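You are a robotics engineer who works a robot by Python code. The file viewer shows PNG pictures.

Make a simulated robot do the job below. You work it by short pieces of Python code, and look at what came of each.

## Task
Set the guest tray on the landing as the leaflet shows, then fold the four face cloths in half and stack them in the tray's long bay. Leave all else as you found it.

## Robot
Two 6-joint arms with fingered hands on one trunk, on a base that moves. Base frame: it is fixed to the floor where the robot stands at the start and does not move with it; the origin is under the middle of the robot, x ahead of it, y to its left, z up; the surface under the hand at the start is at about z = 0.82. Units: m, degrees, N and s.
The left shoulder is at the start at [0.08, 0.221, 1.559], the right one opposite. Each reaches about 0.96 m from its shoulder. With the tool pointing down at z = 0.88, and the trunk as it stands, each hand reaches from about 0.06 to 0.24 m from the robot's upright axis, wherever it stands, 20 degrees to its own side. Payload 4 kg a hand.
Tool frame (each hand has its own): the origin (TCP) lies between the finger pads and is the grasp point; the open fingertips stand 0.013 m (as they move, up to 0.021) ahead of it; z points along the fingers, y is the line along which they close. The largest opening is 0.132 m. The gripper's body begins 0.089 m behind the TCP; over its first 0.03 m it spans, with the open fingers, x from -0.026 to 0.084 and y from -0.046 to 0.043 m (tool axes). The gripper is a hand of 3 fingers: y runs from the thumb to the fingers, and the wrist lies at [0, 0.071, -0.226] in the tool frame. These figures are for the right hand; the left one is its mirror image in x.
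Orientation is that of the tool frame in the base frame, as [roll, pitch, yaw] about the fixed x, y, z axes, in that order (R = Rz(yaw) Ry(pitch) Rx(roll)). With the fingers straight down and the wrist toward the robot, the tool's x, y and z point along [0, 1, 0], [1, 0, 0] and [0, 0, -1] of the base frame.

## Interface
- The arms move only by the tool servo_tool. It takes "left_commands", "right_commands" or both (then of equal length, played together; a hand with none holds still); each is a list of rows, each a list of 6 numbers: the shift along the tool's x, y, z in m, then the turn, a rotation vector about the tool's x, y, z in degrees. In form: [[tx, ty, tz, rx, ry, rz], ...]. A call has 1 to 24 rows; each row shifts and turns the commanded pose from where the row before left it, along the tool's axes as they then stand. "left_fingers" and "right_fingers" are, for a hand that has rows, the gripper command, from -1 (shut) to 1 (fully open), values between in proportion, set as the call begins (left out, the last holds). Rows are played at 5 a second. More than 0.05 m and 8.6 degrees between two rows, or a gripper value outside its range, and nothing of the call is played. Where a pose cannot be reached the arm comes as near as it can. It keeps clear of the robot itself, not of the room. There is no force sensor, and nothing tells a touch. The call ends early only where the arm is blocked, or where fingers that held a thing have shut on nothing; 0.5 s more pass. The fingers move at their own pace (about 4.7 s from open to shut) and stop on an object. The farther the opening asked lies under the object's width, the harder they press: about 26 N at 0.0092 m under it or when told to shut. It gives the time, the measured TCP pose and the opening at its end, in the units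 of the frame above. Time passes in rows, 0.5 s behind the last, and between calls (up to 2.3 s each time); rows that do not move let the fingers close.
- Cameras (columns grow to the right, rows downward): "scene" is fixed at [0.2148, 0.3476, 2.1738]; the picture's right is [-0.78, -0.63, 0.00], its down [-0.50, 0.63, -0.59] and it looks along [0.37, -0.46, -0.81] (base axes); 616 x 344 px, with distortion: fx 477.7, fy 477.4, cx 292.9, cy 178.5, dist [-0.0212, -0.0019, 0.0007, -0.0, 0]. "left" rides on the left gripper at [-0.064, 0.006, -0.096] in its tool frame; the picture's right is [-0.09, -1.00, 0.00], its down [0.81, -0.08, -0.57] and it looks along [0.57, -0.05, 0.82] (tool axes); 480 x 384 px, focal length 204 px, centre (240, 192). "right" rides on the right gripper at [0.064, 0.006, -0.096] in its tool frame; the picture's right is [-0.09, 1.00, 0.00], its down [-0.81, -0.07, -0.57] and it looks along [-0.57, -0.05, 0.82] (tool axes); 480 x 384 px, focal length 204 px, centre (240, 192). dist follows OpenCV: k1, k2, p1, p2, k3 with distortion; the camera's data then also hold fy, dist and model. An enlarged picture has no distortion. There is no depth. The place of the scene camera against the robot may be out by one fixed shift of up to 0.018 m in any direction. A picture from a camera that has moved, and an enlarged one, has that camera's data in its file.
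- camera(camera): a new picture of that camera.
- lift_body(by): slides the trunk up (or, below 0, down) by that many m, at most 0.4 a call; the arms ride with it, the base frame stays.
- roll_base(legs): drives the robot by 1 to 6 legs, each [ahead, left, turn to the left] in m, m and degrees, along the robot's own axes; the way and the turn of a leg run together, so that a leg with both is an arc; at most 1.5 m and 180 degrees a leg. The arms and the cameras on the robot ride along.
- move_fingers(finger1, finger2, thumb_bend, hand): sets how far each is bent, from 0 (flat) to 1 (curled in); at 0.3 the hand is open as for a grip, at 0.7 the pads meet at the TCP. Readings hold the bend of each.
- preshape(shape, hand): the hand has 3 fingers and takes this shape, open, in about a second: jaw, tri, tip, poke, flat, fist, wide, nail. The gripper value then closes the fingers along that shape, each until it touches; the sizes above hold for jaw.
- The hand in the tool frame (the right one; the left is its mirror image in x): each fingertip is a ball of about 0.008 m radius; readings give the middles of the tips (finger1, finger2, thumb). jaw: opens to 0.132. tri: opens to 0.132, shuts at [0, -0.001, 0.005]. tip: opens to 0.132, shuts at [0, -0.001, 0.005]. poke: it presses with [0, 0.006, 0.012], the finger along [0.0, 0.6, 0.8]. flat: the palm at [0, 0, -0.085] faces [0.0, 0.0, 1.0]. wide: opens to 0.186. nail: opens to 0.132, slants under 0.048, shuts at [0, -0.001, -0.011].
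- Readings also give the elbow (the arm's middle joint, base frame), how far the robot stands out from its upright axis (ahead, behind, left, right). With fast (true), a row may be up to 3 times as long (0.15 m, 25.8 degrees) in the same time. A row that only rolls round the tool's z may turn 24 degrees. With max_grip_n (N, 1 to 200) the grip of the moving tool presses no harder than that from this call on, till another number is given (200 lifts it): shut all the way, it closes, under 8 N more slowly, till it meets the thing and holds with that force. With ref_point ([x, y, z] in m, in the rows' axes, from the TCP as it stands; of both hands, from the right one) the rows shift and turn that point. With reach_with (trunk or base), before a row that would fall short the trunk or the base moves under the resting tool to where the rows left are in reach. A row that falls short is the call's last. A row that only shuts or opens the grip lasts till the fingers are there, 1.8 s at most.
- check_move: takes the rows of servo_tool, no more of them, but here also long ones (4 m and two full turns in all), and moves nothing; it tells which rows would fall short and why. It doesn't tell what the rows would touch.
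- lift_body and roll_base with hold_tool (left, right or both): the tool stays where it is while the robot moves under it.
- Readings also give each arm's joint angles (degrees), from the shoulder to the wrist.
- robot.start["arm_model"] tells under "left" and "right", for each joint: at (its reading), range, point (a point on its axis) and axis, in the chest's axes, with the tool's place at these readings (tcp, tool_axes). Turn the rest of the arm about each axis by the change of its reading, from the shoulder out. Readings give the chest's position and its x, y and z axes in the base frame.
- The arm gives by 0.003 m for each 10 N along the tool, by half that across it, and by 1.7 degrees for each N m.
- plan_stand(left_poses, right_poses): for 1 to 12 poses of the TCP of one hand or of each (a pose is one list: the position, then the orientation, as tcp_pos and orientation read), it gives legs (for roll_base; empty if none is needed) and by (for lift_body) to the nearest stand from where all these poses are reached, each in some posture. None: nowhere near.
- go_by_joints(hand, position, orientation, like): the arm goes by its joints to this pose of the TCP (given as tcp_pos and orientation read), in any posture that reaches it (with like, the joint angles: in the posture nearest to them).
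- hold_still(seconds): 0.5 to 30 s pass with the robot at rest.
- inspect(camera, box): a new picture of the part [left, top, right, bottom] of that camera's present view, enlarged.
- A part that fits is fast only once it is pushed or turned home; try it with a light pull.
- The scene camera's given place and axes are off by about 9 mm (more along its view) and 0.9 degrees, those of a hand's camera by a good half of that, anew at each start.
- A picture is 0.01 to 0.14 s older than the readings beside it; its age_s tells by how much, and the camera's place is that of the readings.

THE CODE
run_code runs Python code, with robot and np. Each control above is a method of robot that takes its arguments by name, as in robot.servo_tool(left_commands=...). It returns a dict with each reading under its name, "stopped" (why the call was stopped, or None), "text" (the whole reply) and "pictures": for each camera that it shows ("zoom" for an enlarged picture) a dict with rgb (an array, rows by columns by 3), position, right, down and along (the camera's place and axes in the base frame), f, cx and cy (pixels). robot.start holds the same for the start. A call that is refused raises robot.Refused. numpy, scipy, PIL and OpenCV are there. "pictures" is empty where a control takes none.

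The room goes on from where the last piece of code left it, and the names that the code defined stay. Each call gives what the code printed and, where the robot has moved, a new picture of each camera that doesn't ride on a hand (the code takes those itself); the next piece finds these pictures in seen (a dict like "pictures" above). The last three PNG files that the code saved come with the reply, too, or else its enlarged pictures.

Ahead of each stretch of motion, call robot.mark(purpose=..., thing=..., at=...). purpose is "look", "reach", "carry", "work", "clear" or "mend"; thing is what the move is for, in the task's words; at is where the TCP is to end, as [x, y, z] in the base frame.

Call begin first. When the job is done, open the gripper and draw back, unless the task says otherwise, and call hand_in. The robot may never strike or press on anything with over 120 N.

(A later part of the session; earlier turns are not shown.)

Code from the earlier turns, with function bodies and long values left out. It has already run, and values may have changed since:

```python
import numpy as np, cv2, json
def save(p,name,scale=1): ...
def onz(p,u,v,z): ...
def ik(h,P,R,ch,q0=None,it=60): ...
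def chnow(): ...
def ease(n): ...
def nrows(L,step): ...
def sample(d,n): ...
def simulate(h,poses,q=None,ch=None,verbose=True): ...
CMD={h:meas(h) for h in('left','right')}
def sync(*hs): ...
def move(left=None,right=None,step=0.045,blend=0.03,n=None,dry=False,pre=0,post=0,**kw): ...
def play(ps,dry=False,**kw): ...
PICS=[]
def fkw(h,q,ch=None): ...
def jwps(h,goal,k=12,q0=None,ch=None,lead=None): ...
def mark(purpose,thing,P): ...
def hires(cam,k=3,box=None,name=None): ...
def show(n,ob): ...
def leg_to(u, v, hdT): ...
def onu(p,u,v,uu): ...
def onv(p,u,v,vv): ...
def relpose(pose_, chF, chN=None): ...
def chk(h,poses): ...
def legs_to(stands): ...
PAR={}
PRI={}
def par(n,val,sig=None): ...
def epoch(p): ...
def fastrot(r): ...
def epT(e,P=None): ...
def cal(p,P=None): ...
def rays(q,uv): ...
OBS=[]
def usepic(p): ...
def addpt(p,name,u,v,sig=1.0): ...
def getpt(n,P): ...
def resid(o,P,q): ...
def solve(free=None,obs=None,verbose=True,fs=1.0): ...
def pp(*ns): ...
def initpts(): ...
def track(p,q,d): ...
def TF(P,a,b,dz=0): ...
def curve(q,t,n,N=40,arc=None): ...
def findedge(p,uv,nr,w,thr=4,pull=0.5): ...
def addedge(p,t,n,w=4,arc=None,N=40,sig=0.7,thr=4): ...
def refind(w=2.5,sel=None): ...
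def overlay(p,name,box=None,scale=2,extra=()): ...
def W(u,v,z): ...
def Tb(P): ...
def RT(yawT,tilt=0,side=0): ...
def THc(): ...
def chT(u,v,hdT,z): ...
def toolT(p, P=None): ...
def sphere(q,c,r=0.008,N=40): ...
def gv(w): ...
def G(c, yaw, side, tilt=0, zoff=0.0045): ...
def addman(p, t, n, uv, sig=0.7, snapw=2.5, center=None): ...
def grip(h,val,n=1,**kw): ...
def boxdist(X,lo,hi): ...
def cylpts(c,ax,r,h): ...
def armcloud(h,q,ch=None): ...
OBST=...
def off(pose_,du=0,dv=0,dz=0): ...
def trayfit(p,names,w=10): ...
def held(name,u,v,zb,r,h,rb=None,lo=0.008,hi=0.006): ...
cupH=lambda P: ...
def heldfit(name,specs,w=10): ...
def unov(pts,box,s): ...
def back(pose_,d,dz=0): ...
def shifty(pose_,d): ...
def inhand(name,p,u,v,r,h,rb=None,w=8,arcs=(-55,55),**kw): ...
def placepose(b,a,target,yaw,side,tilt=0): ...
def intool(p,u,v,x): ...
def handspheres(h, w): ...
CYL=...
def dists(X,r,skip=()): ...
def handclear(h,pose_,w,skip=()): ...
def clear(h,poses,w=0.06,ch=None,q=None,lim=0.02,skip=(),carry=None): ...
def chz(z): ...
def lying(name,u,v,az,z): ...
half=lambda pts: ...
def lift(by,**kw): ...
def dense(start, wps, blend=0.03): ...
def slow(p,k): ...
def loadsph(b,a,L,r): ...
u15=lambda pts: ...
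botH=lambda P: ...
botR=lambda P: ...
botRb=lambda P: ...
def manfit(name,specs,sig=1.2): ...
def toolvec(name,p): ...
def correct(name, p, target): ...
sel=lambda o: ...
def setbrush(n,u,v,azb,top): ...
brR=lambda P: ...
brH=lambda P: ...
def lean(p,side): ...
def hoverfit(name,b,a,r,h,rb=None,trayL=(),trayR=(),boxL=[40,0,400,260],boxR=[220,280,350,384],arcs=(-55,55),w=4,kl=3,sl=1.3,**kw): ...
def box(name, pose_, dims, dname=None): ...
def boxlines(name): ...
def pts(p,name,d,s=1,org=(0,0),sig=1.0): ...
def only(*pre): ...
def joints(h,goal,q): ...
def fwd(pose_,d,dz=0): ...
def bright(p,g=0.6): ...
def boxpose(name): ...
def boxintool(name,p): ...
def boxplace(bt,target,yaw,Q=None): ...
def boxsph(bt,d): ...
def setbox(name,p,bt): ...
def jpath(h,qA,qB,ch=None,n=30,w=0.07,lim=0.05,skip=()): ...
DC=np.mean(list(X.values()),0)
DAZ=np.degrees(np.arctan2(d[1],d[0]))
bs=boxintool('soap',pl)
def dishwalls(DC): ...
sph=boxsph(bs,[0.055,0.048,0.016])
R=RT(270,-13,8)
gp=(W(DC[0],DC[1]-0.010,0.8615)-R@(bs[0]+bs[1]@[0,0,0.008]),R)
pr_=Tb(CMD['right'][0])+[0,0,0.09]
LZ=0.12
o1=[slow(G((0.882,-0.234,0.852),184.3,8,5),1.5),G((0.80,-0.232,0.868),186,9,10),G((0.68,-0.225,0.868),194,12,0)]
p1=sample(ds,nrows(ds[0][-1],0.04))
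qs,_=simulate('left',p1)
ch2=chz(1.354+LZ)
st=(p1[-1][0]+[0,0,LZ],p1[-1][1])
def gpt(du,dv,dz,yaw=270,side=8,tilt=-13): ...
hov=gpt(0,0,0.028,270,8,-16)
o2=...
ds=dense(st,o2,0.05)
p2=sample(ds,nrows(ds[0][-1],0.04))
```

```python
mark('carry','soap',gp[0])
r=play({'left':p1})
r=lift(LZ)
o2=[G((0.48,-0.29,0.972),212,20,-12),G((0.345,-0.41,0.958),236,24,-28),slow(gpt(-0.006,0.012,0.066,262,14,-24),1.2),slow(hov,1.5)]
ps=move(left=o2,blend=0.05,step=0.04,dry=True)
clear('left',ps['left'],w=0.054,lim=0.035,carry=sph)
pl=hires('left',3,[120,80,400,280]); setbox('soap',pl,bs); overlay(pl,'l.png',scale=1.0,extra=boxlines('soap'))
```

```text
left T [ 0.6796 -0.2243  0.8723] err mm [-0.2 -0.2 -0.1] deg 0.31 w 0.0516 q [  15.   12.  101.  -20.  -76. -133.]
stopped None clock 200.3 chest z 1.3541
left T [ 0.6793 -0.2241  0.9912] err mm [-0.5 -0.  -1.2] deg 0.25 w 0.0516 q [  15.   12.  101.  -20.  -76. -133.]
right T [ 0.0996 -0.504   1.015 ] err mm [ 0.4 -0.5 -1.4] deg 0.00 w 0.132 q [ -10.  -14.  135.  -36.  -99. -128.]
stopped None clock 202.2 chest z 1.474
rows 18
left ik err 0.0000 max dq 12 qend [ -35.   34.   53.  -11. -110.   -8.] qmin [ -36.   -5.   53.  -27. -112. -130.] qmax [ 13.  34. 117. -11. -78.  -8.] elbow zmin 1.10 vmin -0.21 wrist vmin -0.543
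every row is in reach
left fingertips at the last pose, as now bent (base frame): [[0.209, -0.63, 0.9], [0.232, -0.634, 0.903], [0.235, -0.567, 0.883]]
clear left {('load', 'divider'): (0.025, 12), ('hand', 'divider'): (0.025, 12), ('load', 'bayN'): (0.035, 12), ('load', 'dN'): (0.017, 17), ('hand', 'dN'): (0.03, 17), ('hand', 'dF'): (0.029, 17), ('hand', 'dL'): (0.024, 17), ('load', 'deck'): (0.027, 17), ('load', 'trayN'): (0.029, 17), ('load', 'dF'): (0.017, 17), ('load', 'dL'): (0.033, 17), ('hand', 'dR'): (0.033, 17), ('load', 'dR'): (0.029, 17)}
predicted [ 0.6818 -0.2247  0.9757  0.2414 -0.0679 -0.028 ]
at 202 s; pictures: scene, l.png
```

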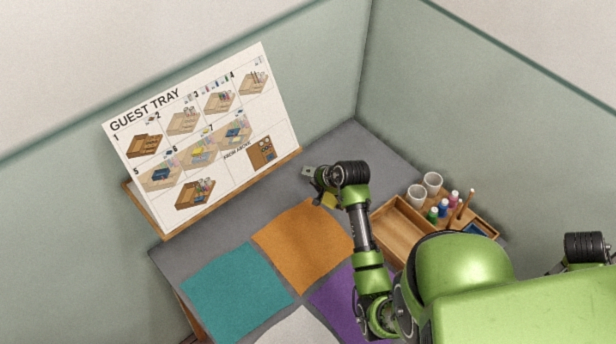

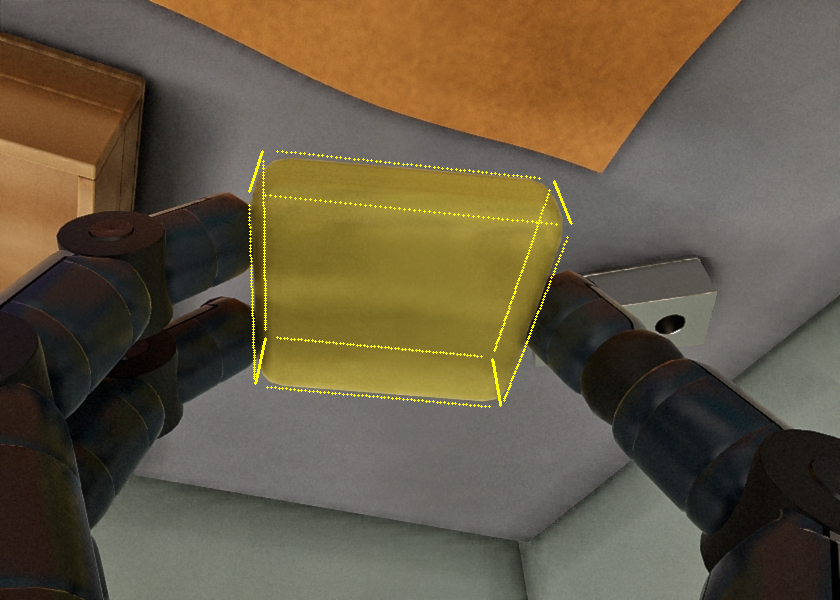

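```python
r=play(ps)
pl=hires('left',3,[100,60,420,300]); setbox('soap',pl,bs)
box('dish',[DC[0],DC[1],0.832,np.radians(DAZ),0,0],[0.0958,0.066,0.0282],'dishD2')
ex=boxlines('soap')+[l for l in boxlines('dish') if l[1].endswith('t')]
overlay(pl,'l.png',scale=1.1,extra=ex)
pr=hires('right',6,[190,200,330,320]); overlay(pr,'r.png',scale=1.2,extra=ex)
```

```text
left T [ 0.3474 -0.5376  0.8971] err mm [-0.6 -0.7 -0.2] deg 0.18 w 0.0516 q [ -35.   33.   55.  -11. -111.   -8.]
stopped None clock 207.1 chest z 1.4738
predicted [ 0.3476 -0.5397  0.8815  1.562  -0.0035  0.2507]
at 207 s; pictures: scene, l.png, r.png
```

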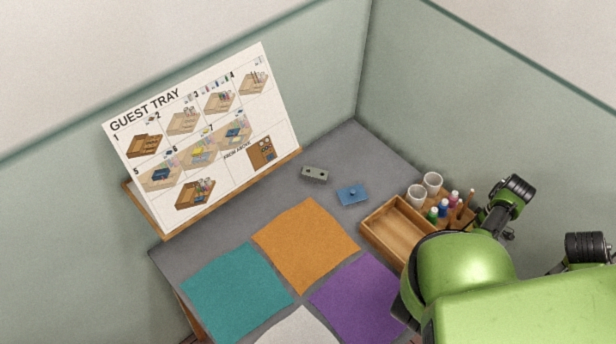

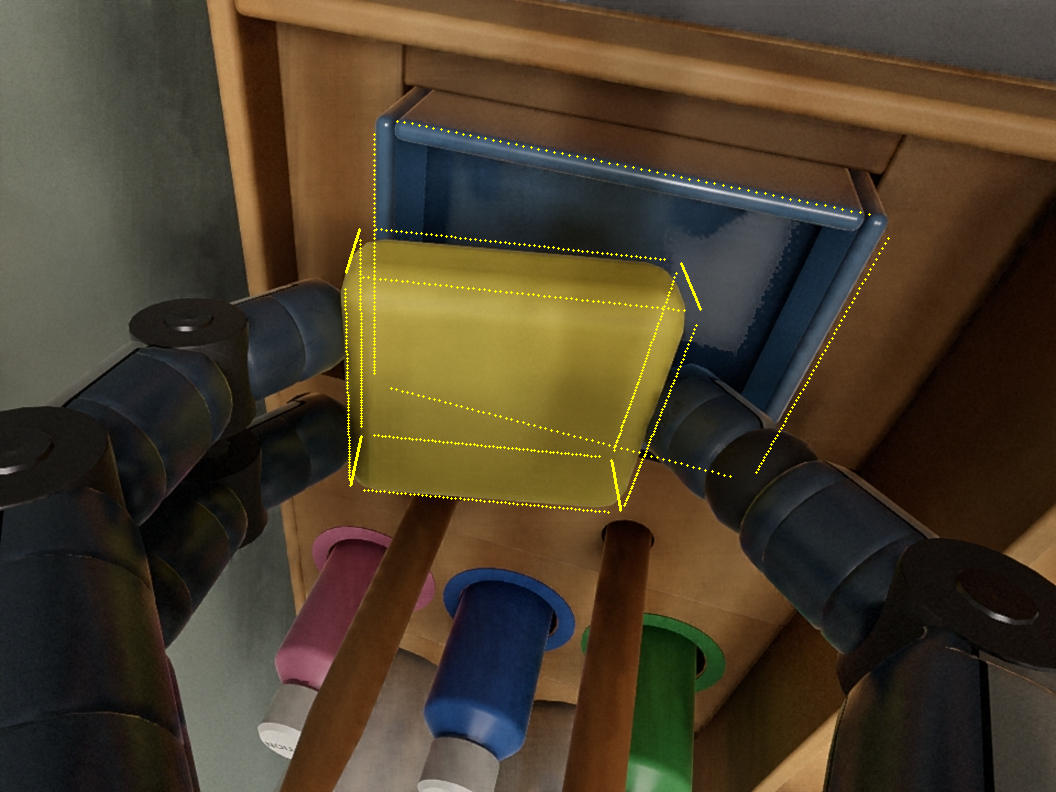

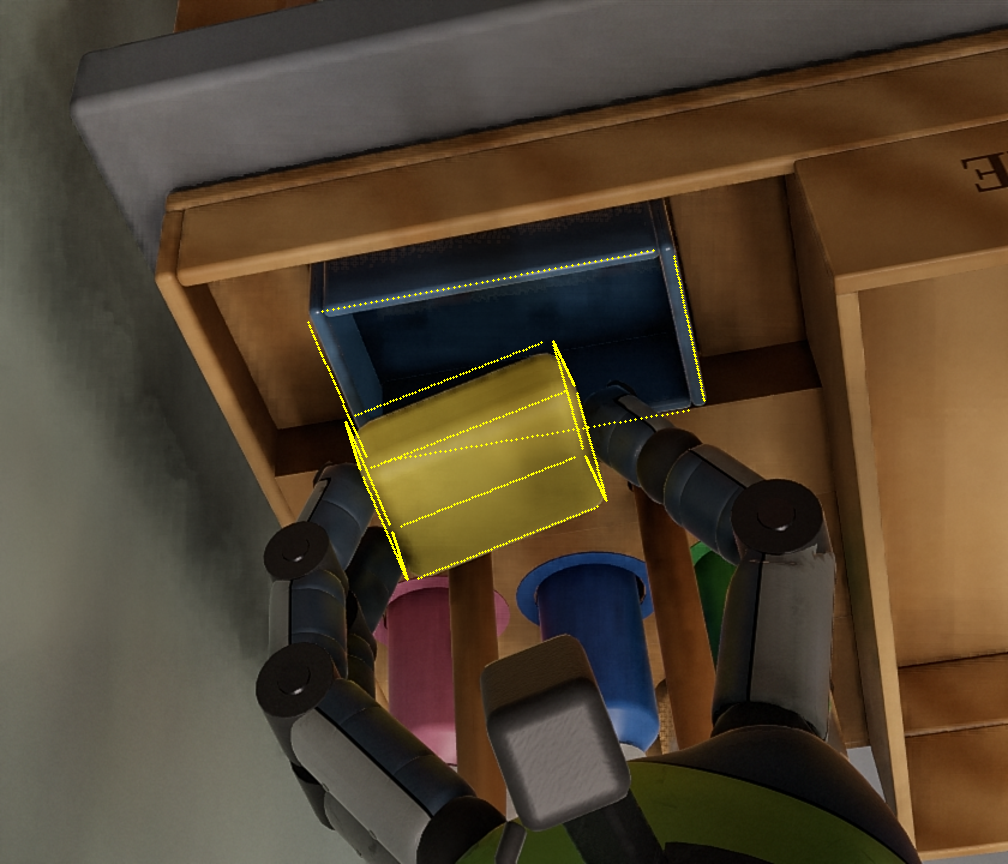

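```python
gp=gpt(0.0006,0.0007,-0.0005)
r=move(left=[gp],step=0.012,post=1)
pl=hires('left',3,[100,60,420,300]); setbox('soap',pl,bs)
overlay(pl,'l.png',scale=1.1,extra=ex)
pr=hires('right',6,[190,200,330,320]); overlay(pr,'r.png',scale=1.2,extra=ex)
```

```text
left T [ 0.3482 -0.5371  0.8684] err mm [-0.3 -0.5 -0.4] deg 0.21 w 0.0516 q [ -35.   37.   43.  -11. -106.   -7.]
stopped None clock 208.3 chest z 1.4738
predicted [ 0.3485 -0.5385  0.8528  1.5628 -0.0051  0.2039]
at 208 s; pictures: scene, l.png, r.png
```

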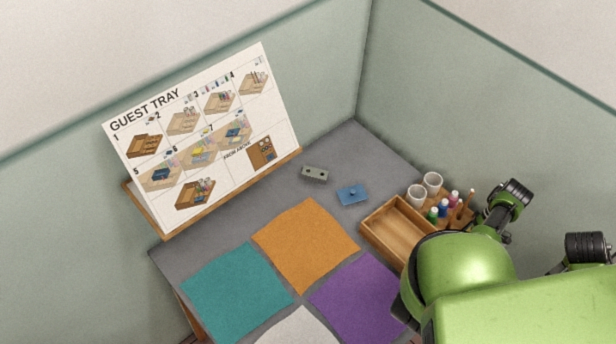

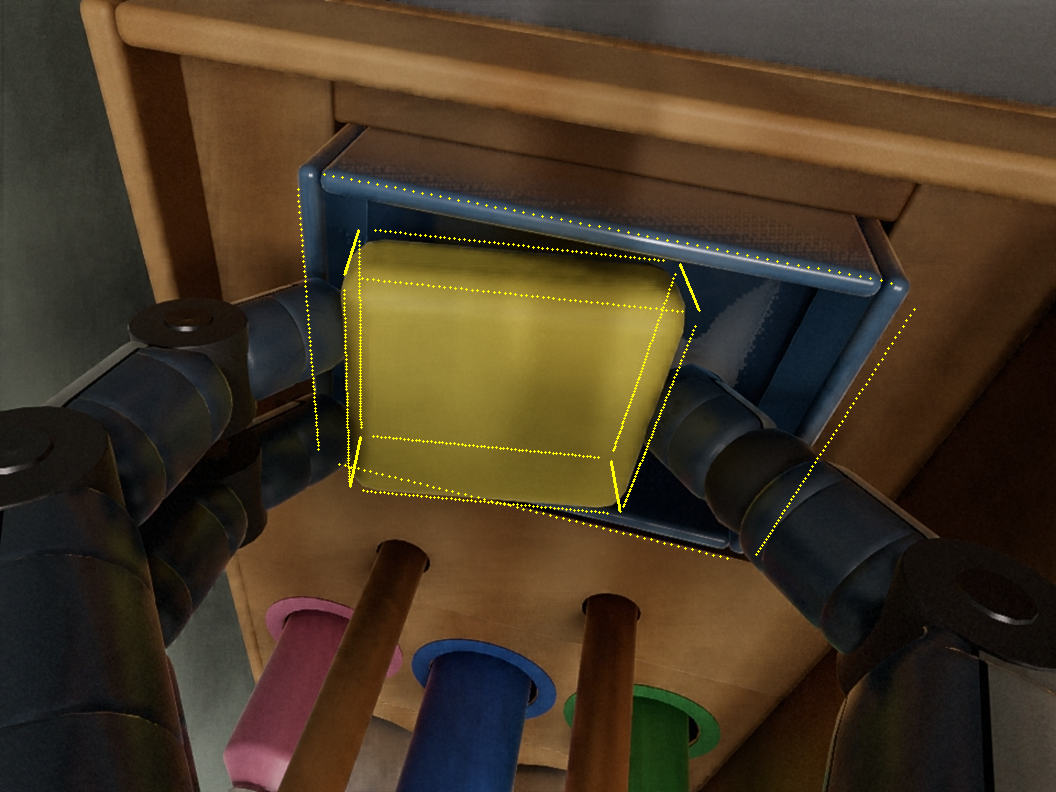

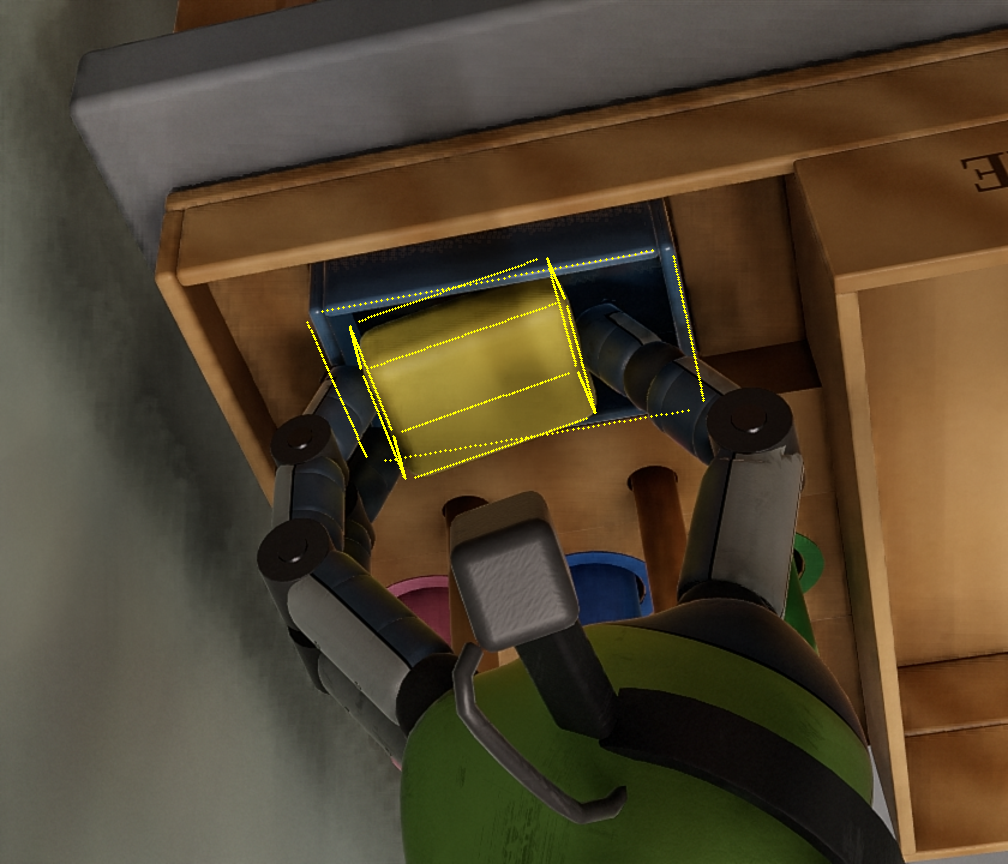

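```python
mark('clear','soap',off(gp,0,0.1,0.09)[0])
r=play({'left':[gp]*2},left_fingers=gv(0.061))
pl=hires('left',3,[100,60,420,300]); save(bright(pl,0.7),'l.png')
pr=hires('right',6,[190,200,330,320]); save(bright(pr,0.7),'r.png')
```

```text
left T [ 0.3484 -0.5371  0.8684] err mm [-0.1 -0.5 -0.4] deg 0.21 w 0.0606 q [ -35.   37.   43.  -11. -106.   -7.]
stopped None clock 209.4 chest z 1.4738
at 210 s; pictures: scene, l.png, r.png
```

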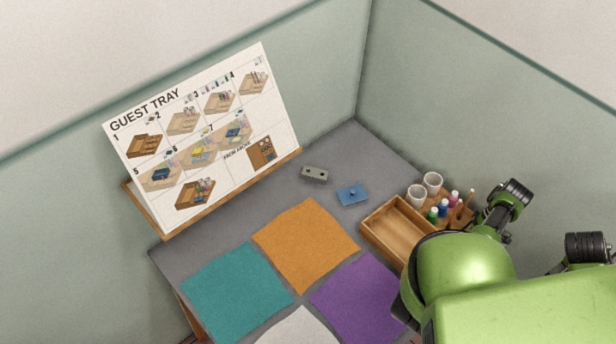

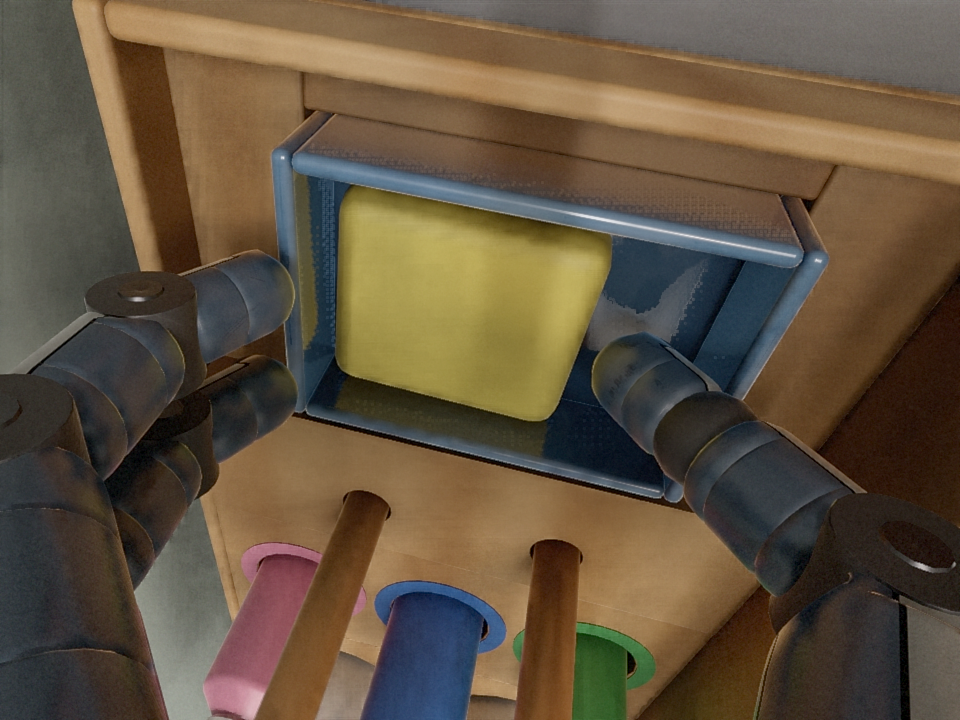

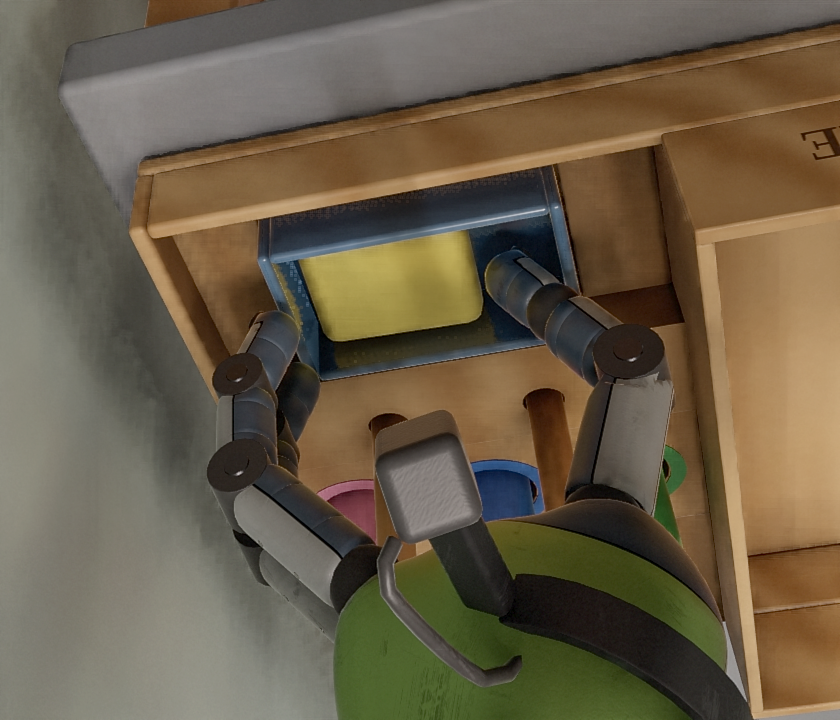

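```python
ps_=hires('scene',6,[100,40,305,235]); save(ps_,'a.png')
ch=chnow()
for yawR in (175,190,205,220):
  for side,tilt in((0,0),(5,0),(5,-5)):
    a=G((0.7166,-0.3707,0.840),yawR-21.1,side,tilt); b=G((0.348,-0.527,0.872),yawR,side,tilt)
    qa,ea=ik('left',*a,ch,[5,34,49,-17,-46,-150]); qb,eb=ik('left',*b,ch,[-38,30,62,-40,-87,-96])
    print(yawR,side,tilt,qa.round(0),round(ea,4),qb.round(0),round(eb,4))
pz=[p for p in PICS if p['cam']=='left' and abs(p['clock']-193.9)<0.2 and p['rgb'].shape[1]==1440][0]
overlay(pz,'b.png',box=[570,510,840,710],scale=4,extra=boxlines('lid'))
```

```text
175 0 0 [   5.   37.   38.  -15.  -37. -157.] 0.0 [-38.  29.  57. -40. -79. -97.] 0.0
175 5 0 [   7.   35.   40.   -6.  -36. -163.] 0.0 [-38.  25.  63. -39. -77. -95.] 0.0
175 5 -5 [   7.   42.   30.   -5.  -36. -164.] 0.0001 [-36.  26.  63. -34. -77. -98.] 0.0001
190 0 0 [   3.   39.   34.  -30.  -41. -133.] 0.0 [-38.  33.  50. -40. -87. -83.] 0.0
190 5 0 [   5.   36.   40.  -23.  -40. -136.] 0.0 [-39.  29.  57. -40. -85. -82.] 0.0
190 5 -5 [   6.   41.   30.  -19.  -40. -139.] 0.0 [-36.  28.  59. -35. -85. -84.] 0.0
205 0 0 [   2.   45.   23.  -41.  -46. -110.] 0.0 [-38.  38.  42. -38. -93. -70.] 0.0
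205 5 0 [   3.   38.   36.  -35.  -46. -114.] 0.0001 [-39.  33.  50. -39. -93. -68.] 0.0
205 5 -5 [   5.   43.   27.  -30.  -45. -117.] 0.0 [-37.  31.  54. -35. -92. -70.] 0.0
220 0 0 [  1.  44.  25. -43. -56. -97.] 0.0095 [-37.  44.  31. -33. -97. -55.] 0.0
220 5 0 [  2.  43.  26. -43. -52. -95.] 0.0 [-38.  38.  42. -36. -99. -54.] 0.0
220 5 -5 [  4.  49.  14. -39. -48. -95.] 0.0001 [-37.  35.  48. -32. -98. -57.] 0.0001
at 210 s; pictures: a.png, b.png
```

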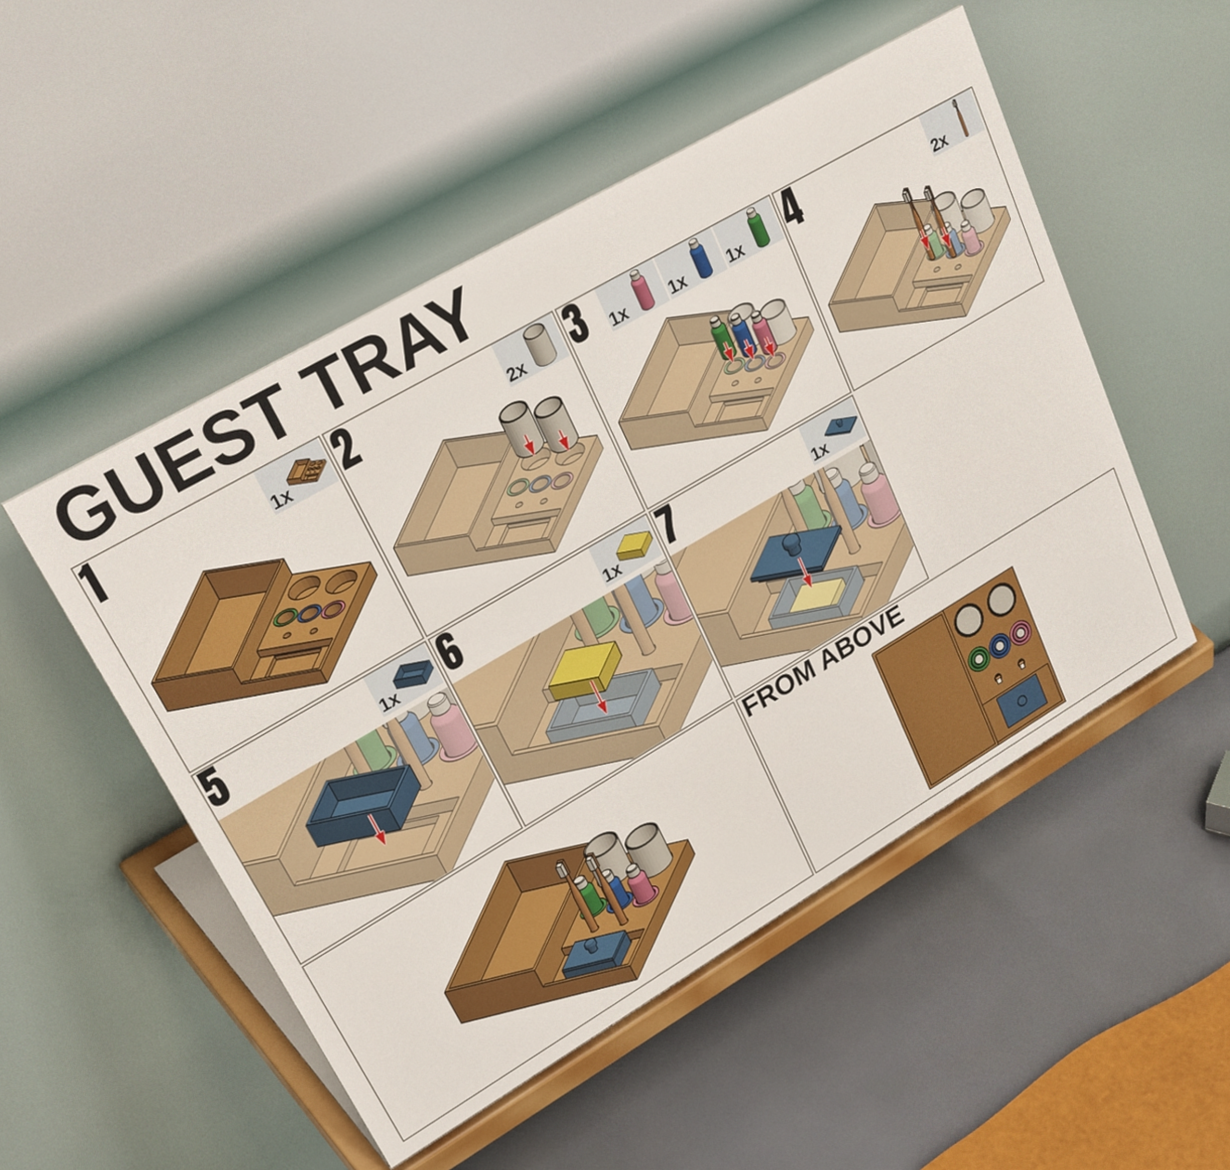

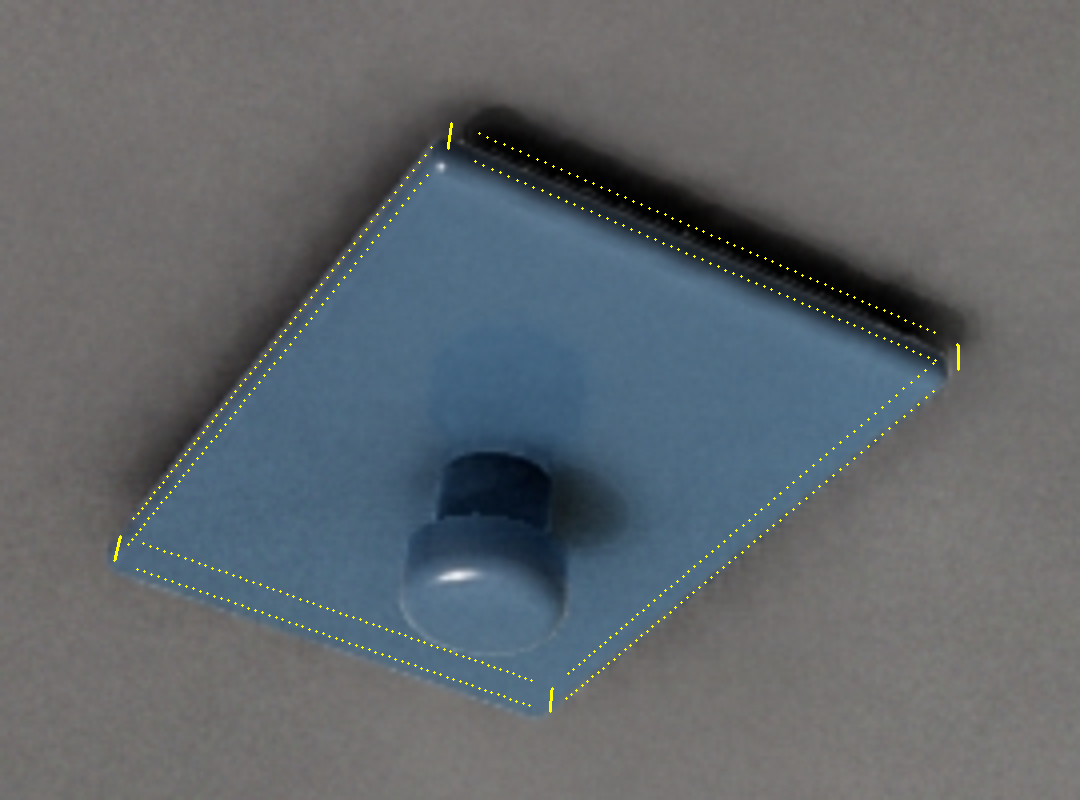

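```python
c=cal(pz); f=lambda x,y:(570+(x+0.5)/4-0.5,510+(y+0.5)/4-0.5)
ps_=hires('scene',6,[330,175,380,215]); save(ps_,'a.png',3)
for z in(0.8295,0.831): print('plate corners',[onz(c,*f(*p),z).round(4)[:2] for p in((437,160),(950,375),(545,718),(108,562))])
for nm,p in(('stem base front',(497,452)),('cap low front',(490,516)),('cap top back',(480,655)),('cap L',(401,595)),('cap R',(567,605)),('stem L',(440,500)),('stem R',(551,505))):
    print(nm,[onz(c,*f(*p),z).round(4).tolist() for z in(0.830,0.841,0.850)])
```

```text
plate corners [array([ 0.7025, -0.3164]), array([ 0.7633, -0.3391]), array([ 0.7293, -0.4283]), array([ 0.6683, -0.4037])]
plate corners [array([ 0.7024, -0.3147]), array([ 0.7627, -0.3372]), array([ 0.729 , -0.4257]), array([ 0.6685, -0.4012])]
stem base front [[0.7149, -0.3659, 0.83], [0.714, -0.3504, 0.841], [0.7133, -0.3377, 0.85]]
cap low front [[0.7157, -0.3797, 0.83], [0.7148, -0.3633, 0.841], [0.7141, -0.3498, 0.85]]
cap top back [[0.7183, -0.4131, 0.83], [0.7173, -0.3945, 0.841], [0.7164, -0.3793, 0.85]]
cap L [[0.7065, -0.4008, 0.83], [0.7062, -0.383, 0.841], [0.706, -0.3685, 0.85]]
cap R [[0.728, -0.3976, 0.83], [0.7263, -0.38, 0.841], [0.7249, -0.3656, 0.85]]
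stem L [[0.7092, -0.3778, 0.83], [0.7088, -0.3615, 0.841], [0.7084, -0.3482, 0.85]]
stem R [[0.7228, -0.3754, 0.83], [0.7214, -0.3593, 0.841], [0.7203, -0.3461, 0.85]]
at 210 s; pictures: a.png
```

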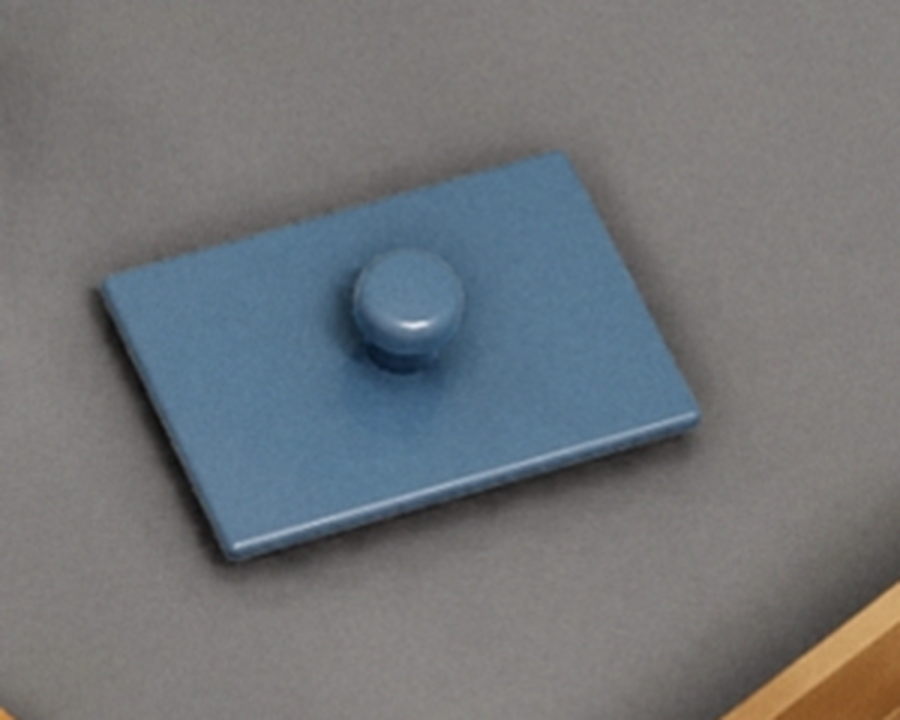

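```python
CYL.pop('knob',None)
gk=shifty(G((0.7158,-0.3715,0.8442),168.9,0,0),-0.002)
wp=[slow(gpt(-0.002,0.002,0.03,270,8,-16),1.5),gpt(-0.008,0.012,0.068,260,14,-24),G((0.345,-0.41,0.955),232,22,-26),G((0.50,-0.355,0.955),195,12,-10),G((0.69,-0.365,0.925),171,2,0),slow(off(gk,0,0,0.028),1.3)]
ps=move(left=wp,blend=0.05,step=0.04,dry=True)
clear('left',ps['left'],w=0.061,lim=0.035)
```

```text
rows 22
left ik err 0.0001 max dq 13 qend [   3.   36.   45.  -26.  -48. -138.] qmin [ -36.    1.   45.  -26. -112. -140.] qmax [  3.  36. 109. -11. -48.  -7.] elbow zmin 1.10 vmin -0.22 wrist vmin -0.550
every row is in reach
left fingertips at the last pose, as now bent (base frame): [[0.593, -0.492, 0.872], [0.583, -0.514, 0.872], [0.66, -0.534, 0.873]]
clear left {('hand', 'table'): (0.034, 0), ('hand', 'divider'): (0.021, 0), ('hand', 'deck'): (0.033, 0), ('hand', 'trayN'): (0.034, 0), ('hand', 'trayR'): (0.034, 0), ('hand', 'recsh'): (0.019, 0), ('hand', 'dN'): (0.021, 0), ('hand', 'dF'): (0.022, 0), ('hand', 'dL'): (0.008, 0), ('hand', 'dR'): (0.016, 0), ('hand', 'bayF'): (0.031, 17), ('hand', 'lid'): (0.034, 21)}
at 210 s; pictures: scene
```

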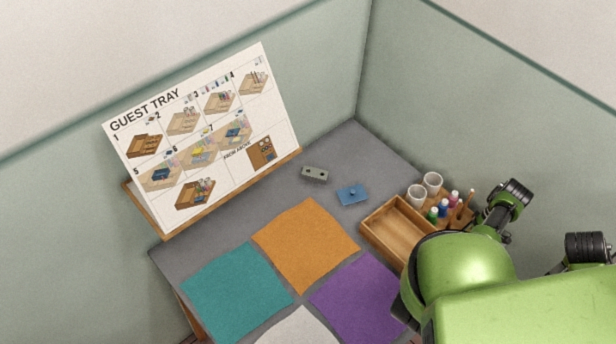

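```python
mark('reach','lid',gk[0])
r=play(ps,left_fingers=gv(0.040))
pl=hires('left',3,[100,60,420,300]); PAR['lid'][:3]=[0.7158,-0.3715,0.826]
th=np.linspace(0,2*np.pi,40); ring=lambda c,r:np.stack([c[0]+r*np.cos(th),c[1]+r*np.sin(th),c[2]+0*th],1)
overlay(pl,'l.png',scale=1.2,extra=boxlines('lid')+[ring((0.7158,-0.3715,0.8485),0.0095),ring((0.7158,-0.3715,0.8415),0.0095)])
```

```text
left T [ 0.7179 -0.3717  0.8764] err mm [ 0.1  0.2 -0.3] deg 0.10 w 0.0393 q [   4.   35.   47.  -26.  -49. -138.]
stopped None clock 215.0 chest z 1.4738
at 215 s; pictures: scene, l.png
```

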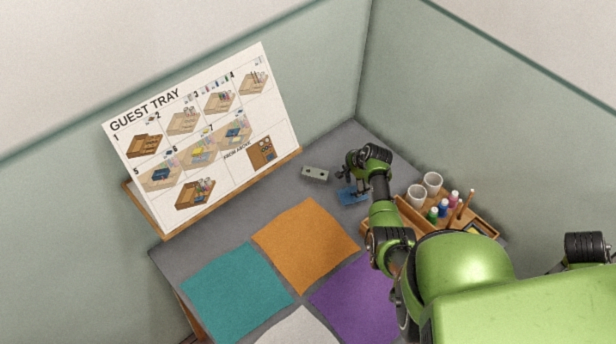

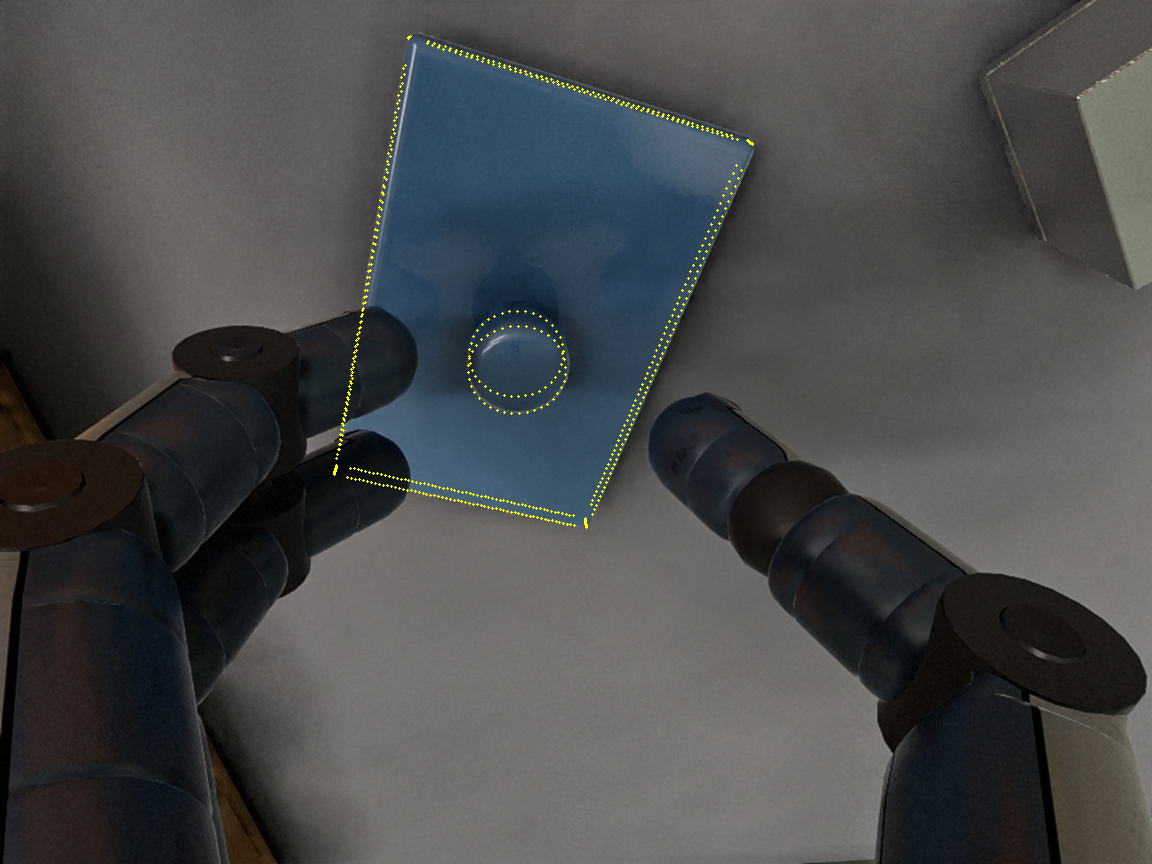

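```python
r=move(left=[gk],step=0.015)
r=play({'left':[gk]*5},left_fingers=-1,max_grip_n=8); print(r['left_fingertips'])
pl=hires('left',3,[100,20,420,300])
overlay(pl,'l.png',scale=1.1,extra=boxlines('lid')+[ring((0.7158,-0.3715,0.8485),0.0095)])
```

```text
left T [ 0.7186 -0.372   0.8485] err mm [ 0.8 -0.1 -0.2] deg 0.10 w 0.0393 q [   4.   38.   38.  -29.  -43. -134.]
stopped None clock 216.0 chest z 1.4738
left T [ 0.7181 -0.3715  0.8482] err mm [ 0.3  0.4 -0.5] deg 0.14 w 0.0111 q [   4.   38.   38.  -29.  -43. -134.]
stopped None clock 218.9 chest z 1.4738
[[-0.0125, 0.0149, 0.0053], [0.0128, 0.0146, 0.0043], [-0.0001, -0.0129, 0.004]]
at 219 s; pictures: scene, l.png
```

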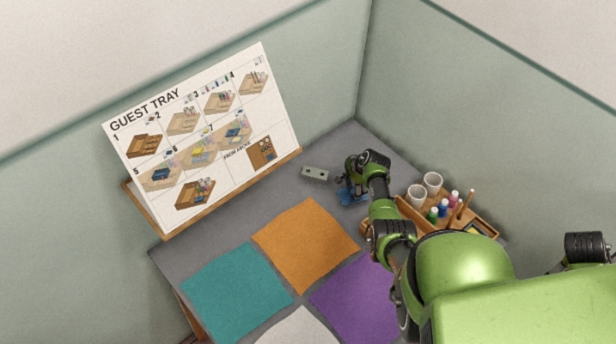

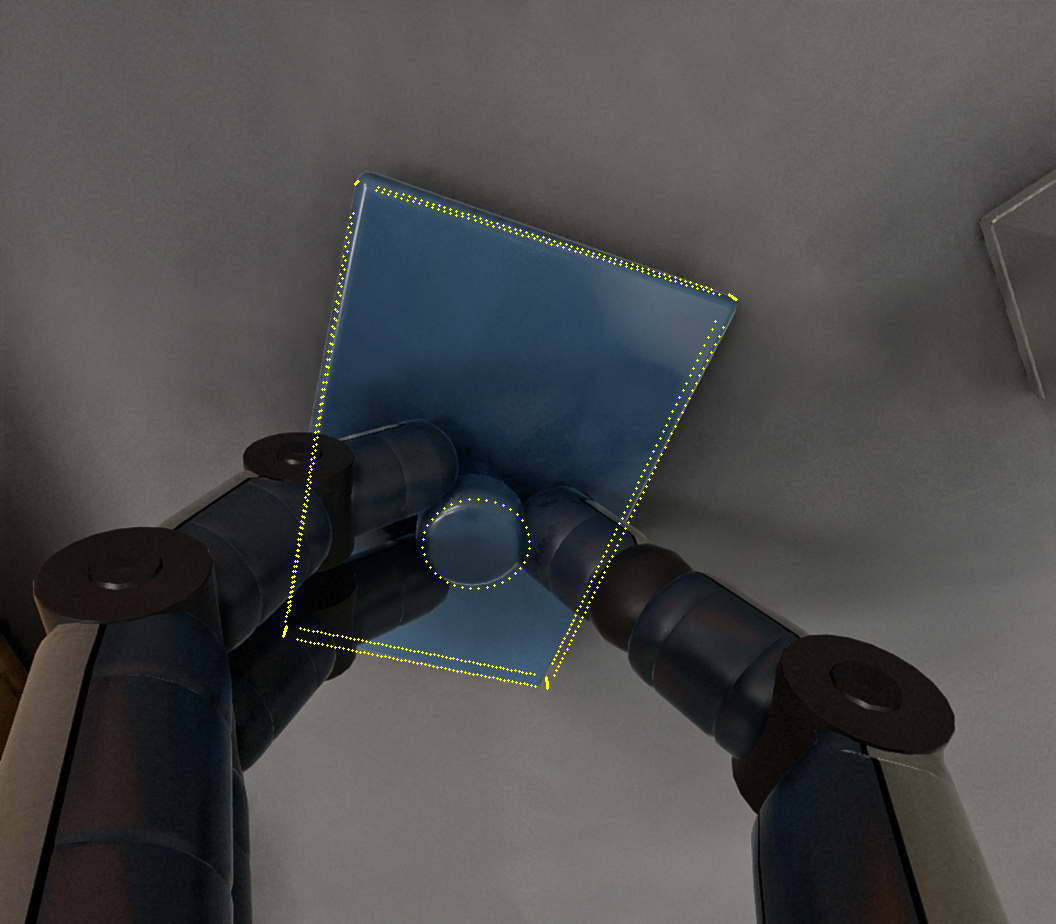

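```python
def fitbox(name,p,edges,w=8,prior=(0.002,0.002,0.0006,0.05,0.01,0.01)):
    OBS[:]=[o for o in OBS if not o['n'].startswith(name+'_')]
    PRI[name]=(PAR[name].copy(),np.array(prior))
    for ww in(w,3):
        for e in edges:
            e,arc=(e,None) if isinstance(e,str) else e
            addedge(p,'line',name+'_'+e,w=ww,arc=arc)
        solve([name],only(name+'_'))
    pp(name)
PAR['lidD'][:]=[0.0955,0.0655,0.004]
c=cal(pl)
for nm,p in(('a',(362,174)),('b',(738,305)),('l',(318,400)),('l2',(345,245)),('r',(640,500)),('r2',(560,665)),('bk',(370,650)),('bk2',(530,682)),('fr',(420,188)),('fr2',(680,280))):
    print(nm,onz(c,p[0]/1.1,p[1]/1.1,0.8285).round(4))
```

```text
a [ 0.7037 -0.3143  0.8285]
b [ 0.7642 -0.3402  0.8285]
l [ 0.6888 -0.3493  0.8285]
l2 [ 0.6991 -0.3239  0.8285]
r [ 0.7493 -0.377   0.8285]
r2 [ 0.7322 -0.4214  0.8285]
bk [ 0.6872 -0.4116  0.8285]
bk2 [ 0.7247 -0.4263  0.8285]
fr [ 0.7124 -0.3171  0.8285]
fr2 [ 0.7539 -0.335   0.8285]
at 219 s; pictures: none, as the robot has not moved
```

```python
phov=[p for p in PICS if p['cam']=='left' and abs(p['clock']-215.0)<0.2 and p['rgb'].shape[1]==960][0]
box('lp',[0.7158,-0.3712,0.8282,np.radians(68.9),0,0],[0.0962,0.066,0.0]); PRI['lpD']=(PAR['lpD'].copy(),np.array([0.002,0.002,1e-6]))
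PRI['lp']=(PAR['lp'].copy(),np.array([0.002,0.002,0.0005,0.05,1e-4,1e-4]))
for ww in(5,2.5):
    for e,arc in(('a+b',None),('a-b',(0.4,0.95)),('b+b',(0.45,0.95)),('b-b',None)): addedge(phov,'line','lp_'+e,w=ww,arc=arc)
    for k in('a+b','a-b'):
        pass
    solve(['lp','lpD'],only('lp_'))
pp('lp','lpD'); overlay(phov,'a.png',box=[230,0,680,470],scale=2)
OBS[:]=[o for o in OBS if not o['n'].startswith('lp_')]
PRI['lp']=(PAR['lp'].copy(),np.array([0.002,0.002,0.0008,0.05,0.03,0.03]))
for ww in(7,2.5):
    for e,arc in(('a+b',None),('a-b',(0.05,0.62)),('b+b',(0.65,0.95)),('b-b',(0.57,0.95)),('b-b',(0.03,0.2))): addedge(pl,'line','lp_'+e,w=ww,arc=arc)
    solve(['lp'],only('lp_'))
pp('lp'); overlay(pl,'b.png',box=[230,120,720,650],scale=2)
```

```text
iters 6 bad []
iters 5 bad []
lp [0.716, -0.3716, 0.8283, 1.1982, -0.0, 0.0] sd [0.1, 0.2, 0.5, 2.1, 0.1, 0.1]
lpD [0.0975, 0.0668, 0.0] sd [0.3, 0.2, 0.0]
iters 14 bad []
iters 10 bad []
lp [0.7151, -0.3711, 0.8282, 1.1705, -0.0012, -0.0042] sd [0.1, 0.1, 0.2, 1.4, 8.5, 2.4]
at 219 s; pictures: a.png, b.png
```

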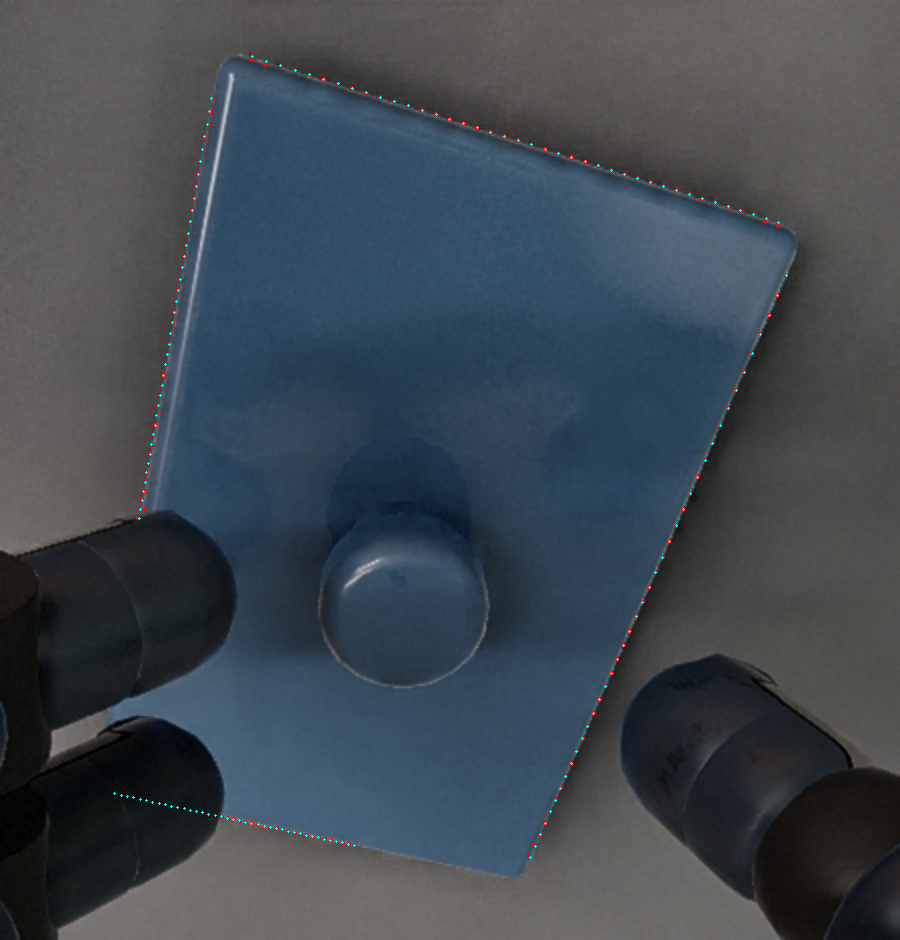

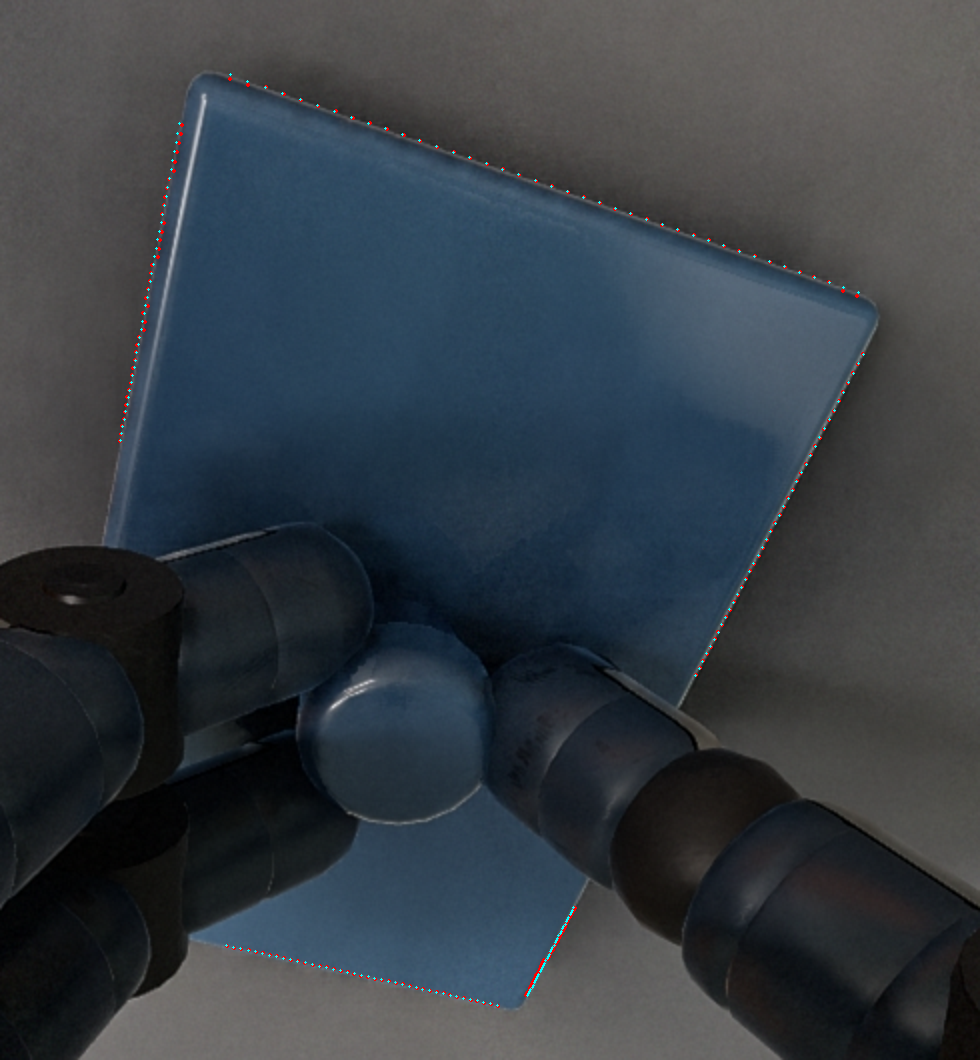

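```python
PAR['lp'][4:]=0
bl=boxintool('lp',pl); print(bl[0])
sphl=np.array([[*(bl[0]+bl[1]@np.array([a*0.045,b*0.030,c])),0.003] for a in np.linspace(-1,1,7) for b in np.linspace(-1,1,5) for c in(0,-0.005)])
OBST.pop('lid',None)
LP=lambda u,v,z,yaw,Q=None: boxplace(bl,(u,v,z),yaw,Q)
hovl=LP(DC[0],DC[1],0.879,DAZ)
wp=[slow(off(gk,0,0,0.03),1.3),LP(0.695,-0.365,0.925,68),LP(0.50,-0.35,0.94,72),LP(0.345,-0.40,0.938,82),slow(LP(0.343,-0.522,0.925,DAZ),1.2),slow(hovl,1.8)]
ps=move(left=wp,blend=0.05,step=0.04,dry=True)
clear('left',ps['left'],w=0.012,lim=0.035,carry=sphl)
clear('left',[LP(DC[0],DC[1],0.8623,DAZ)],w=0.04,lim=0.035,q=[-38,33,50,-40,-87,-83])
```

```text
[0.00016413 0.00303446 0.02003161]
rows 19
left ik err 0.0000 max dq 12 qend [-38.  33.  55. -40. -91. -85.] qmin [ -38.    8.   41.  -41. -101. -142.] qmax [  3.  37. 101. -23. -45. -85.] elbow zmin 1.11 vmin -0.20 wrist vmin -0.541
every row is in reach
left fingertips at the last pose, as now bent (base frame): [[0.217, -0.578, 0.894], [0.218, -0.602, 0.895], [0.245, -0.591, 0.895]]
clear left {('hand', 'table'): (0.025, 0), ('load', 'bayF'): (0.028, 4), ('load', 'bayL'): (0.034, 5), ('load', 'divider'): (0.027, 15), ('load', 'bayN'): (0.029, 15), ('hand', 'brush1'): (0.016, 15), ('hand', 'brush1b'): (0.021, 18), ('hand', 'brush2'): (0.017, 18), ('hand', 'brush2b'): (0.027, 18), ('load', 'brush2'): (0.031, 18), ('load', 'brush1'): (0.031, 18), ('load', 'deck'): (0.018, 18), ('load', 'trayN'): (0.02, 18), ('load', 'dN'): (0.011, 18), ('load', 'dF'): (0.011, 18), ('load', 'dL'): (0.011, 18), ('load', 'dR'): (0.011, 18), ('hand', 'dN'): (0.03, 18), ('hand', 'dF'): (0.028, 18), ('load', 'recsh'): (0.031, 18)}
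clear left {('hand', 'deck'): (0.016, 0), ('hand', 'trayN'): (0.02, 0), ('hand', 'recsh'): (0.03, 0), ('hand', 'dN'): (0.01, 0), ('hand', 'dF'): (0.01, 0), ('hand', 'dL'): (0.033, 0), ('hand', 'dR'): (0.024, 0), ('hand', 'brush2'): (0.017, 0), ('hand', 'brush2b'): (0.027, 0), ('hand', 'brush1'): (0.009, 0), ('hand', 'brush1b'): (0.014, 0)}
at 219 s; pictures: scene
```

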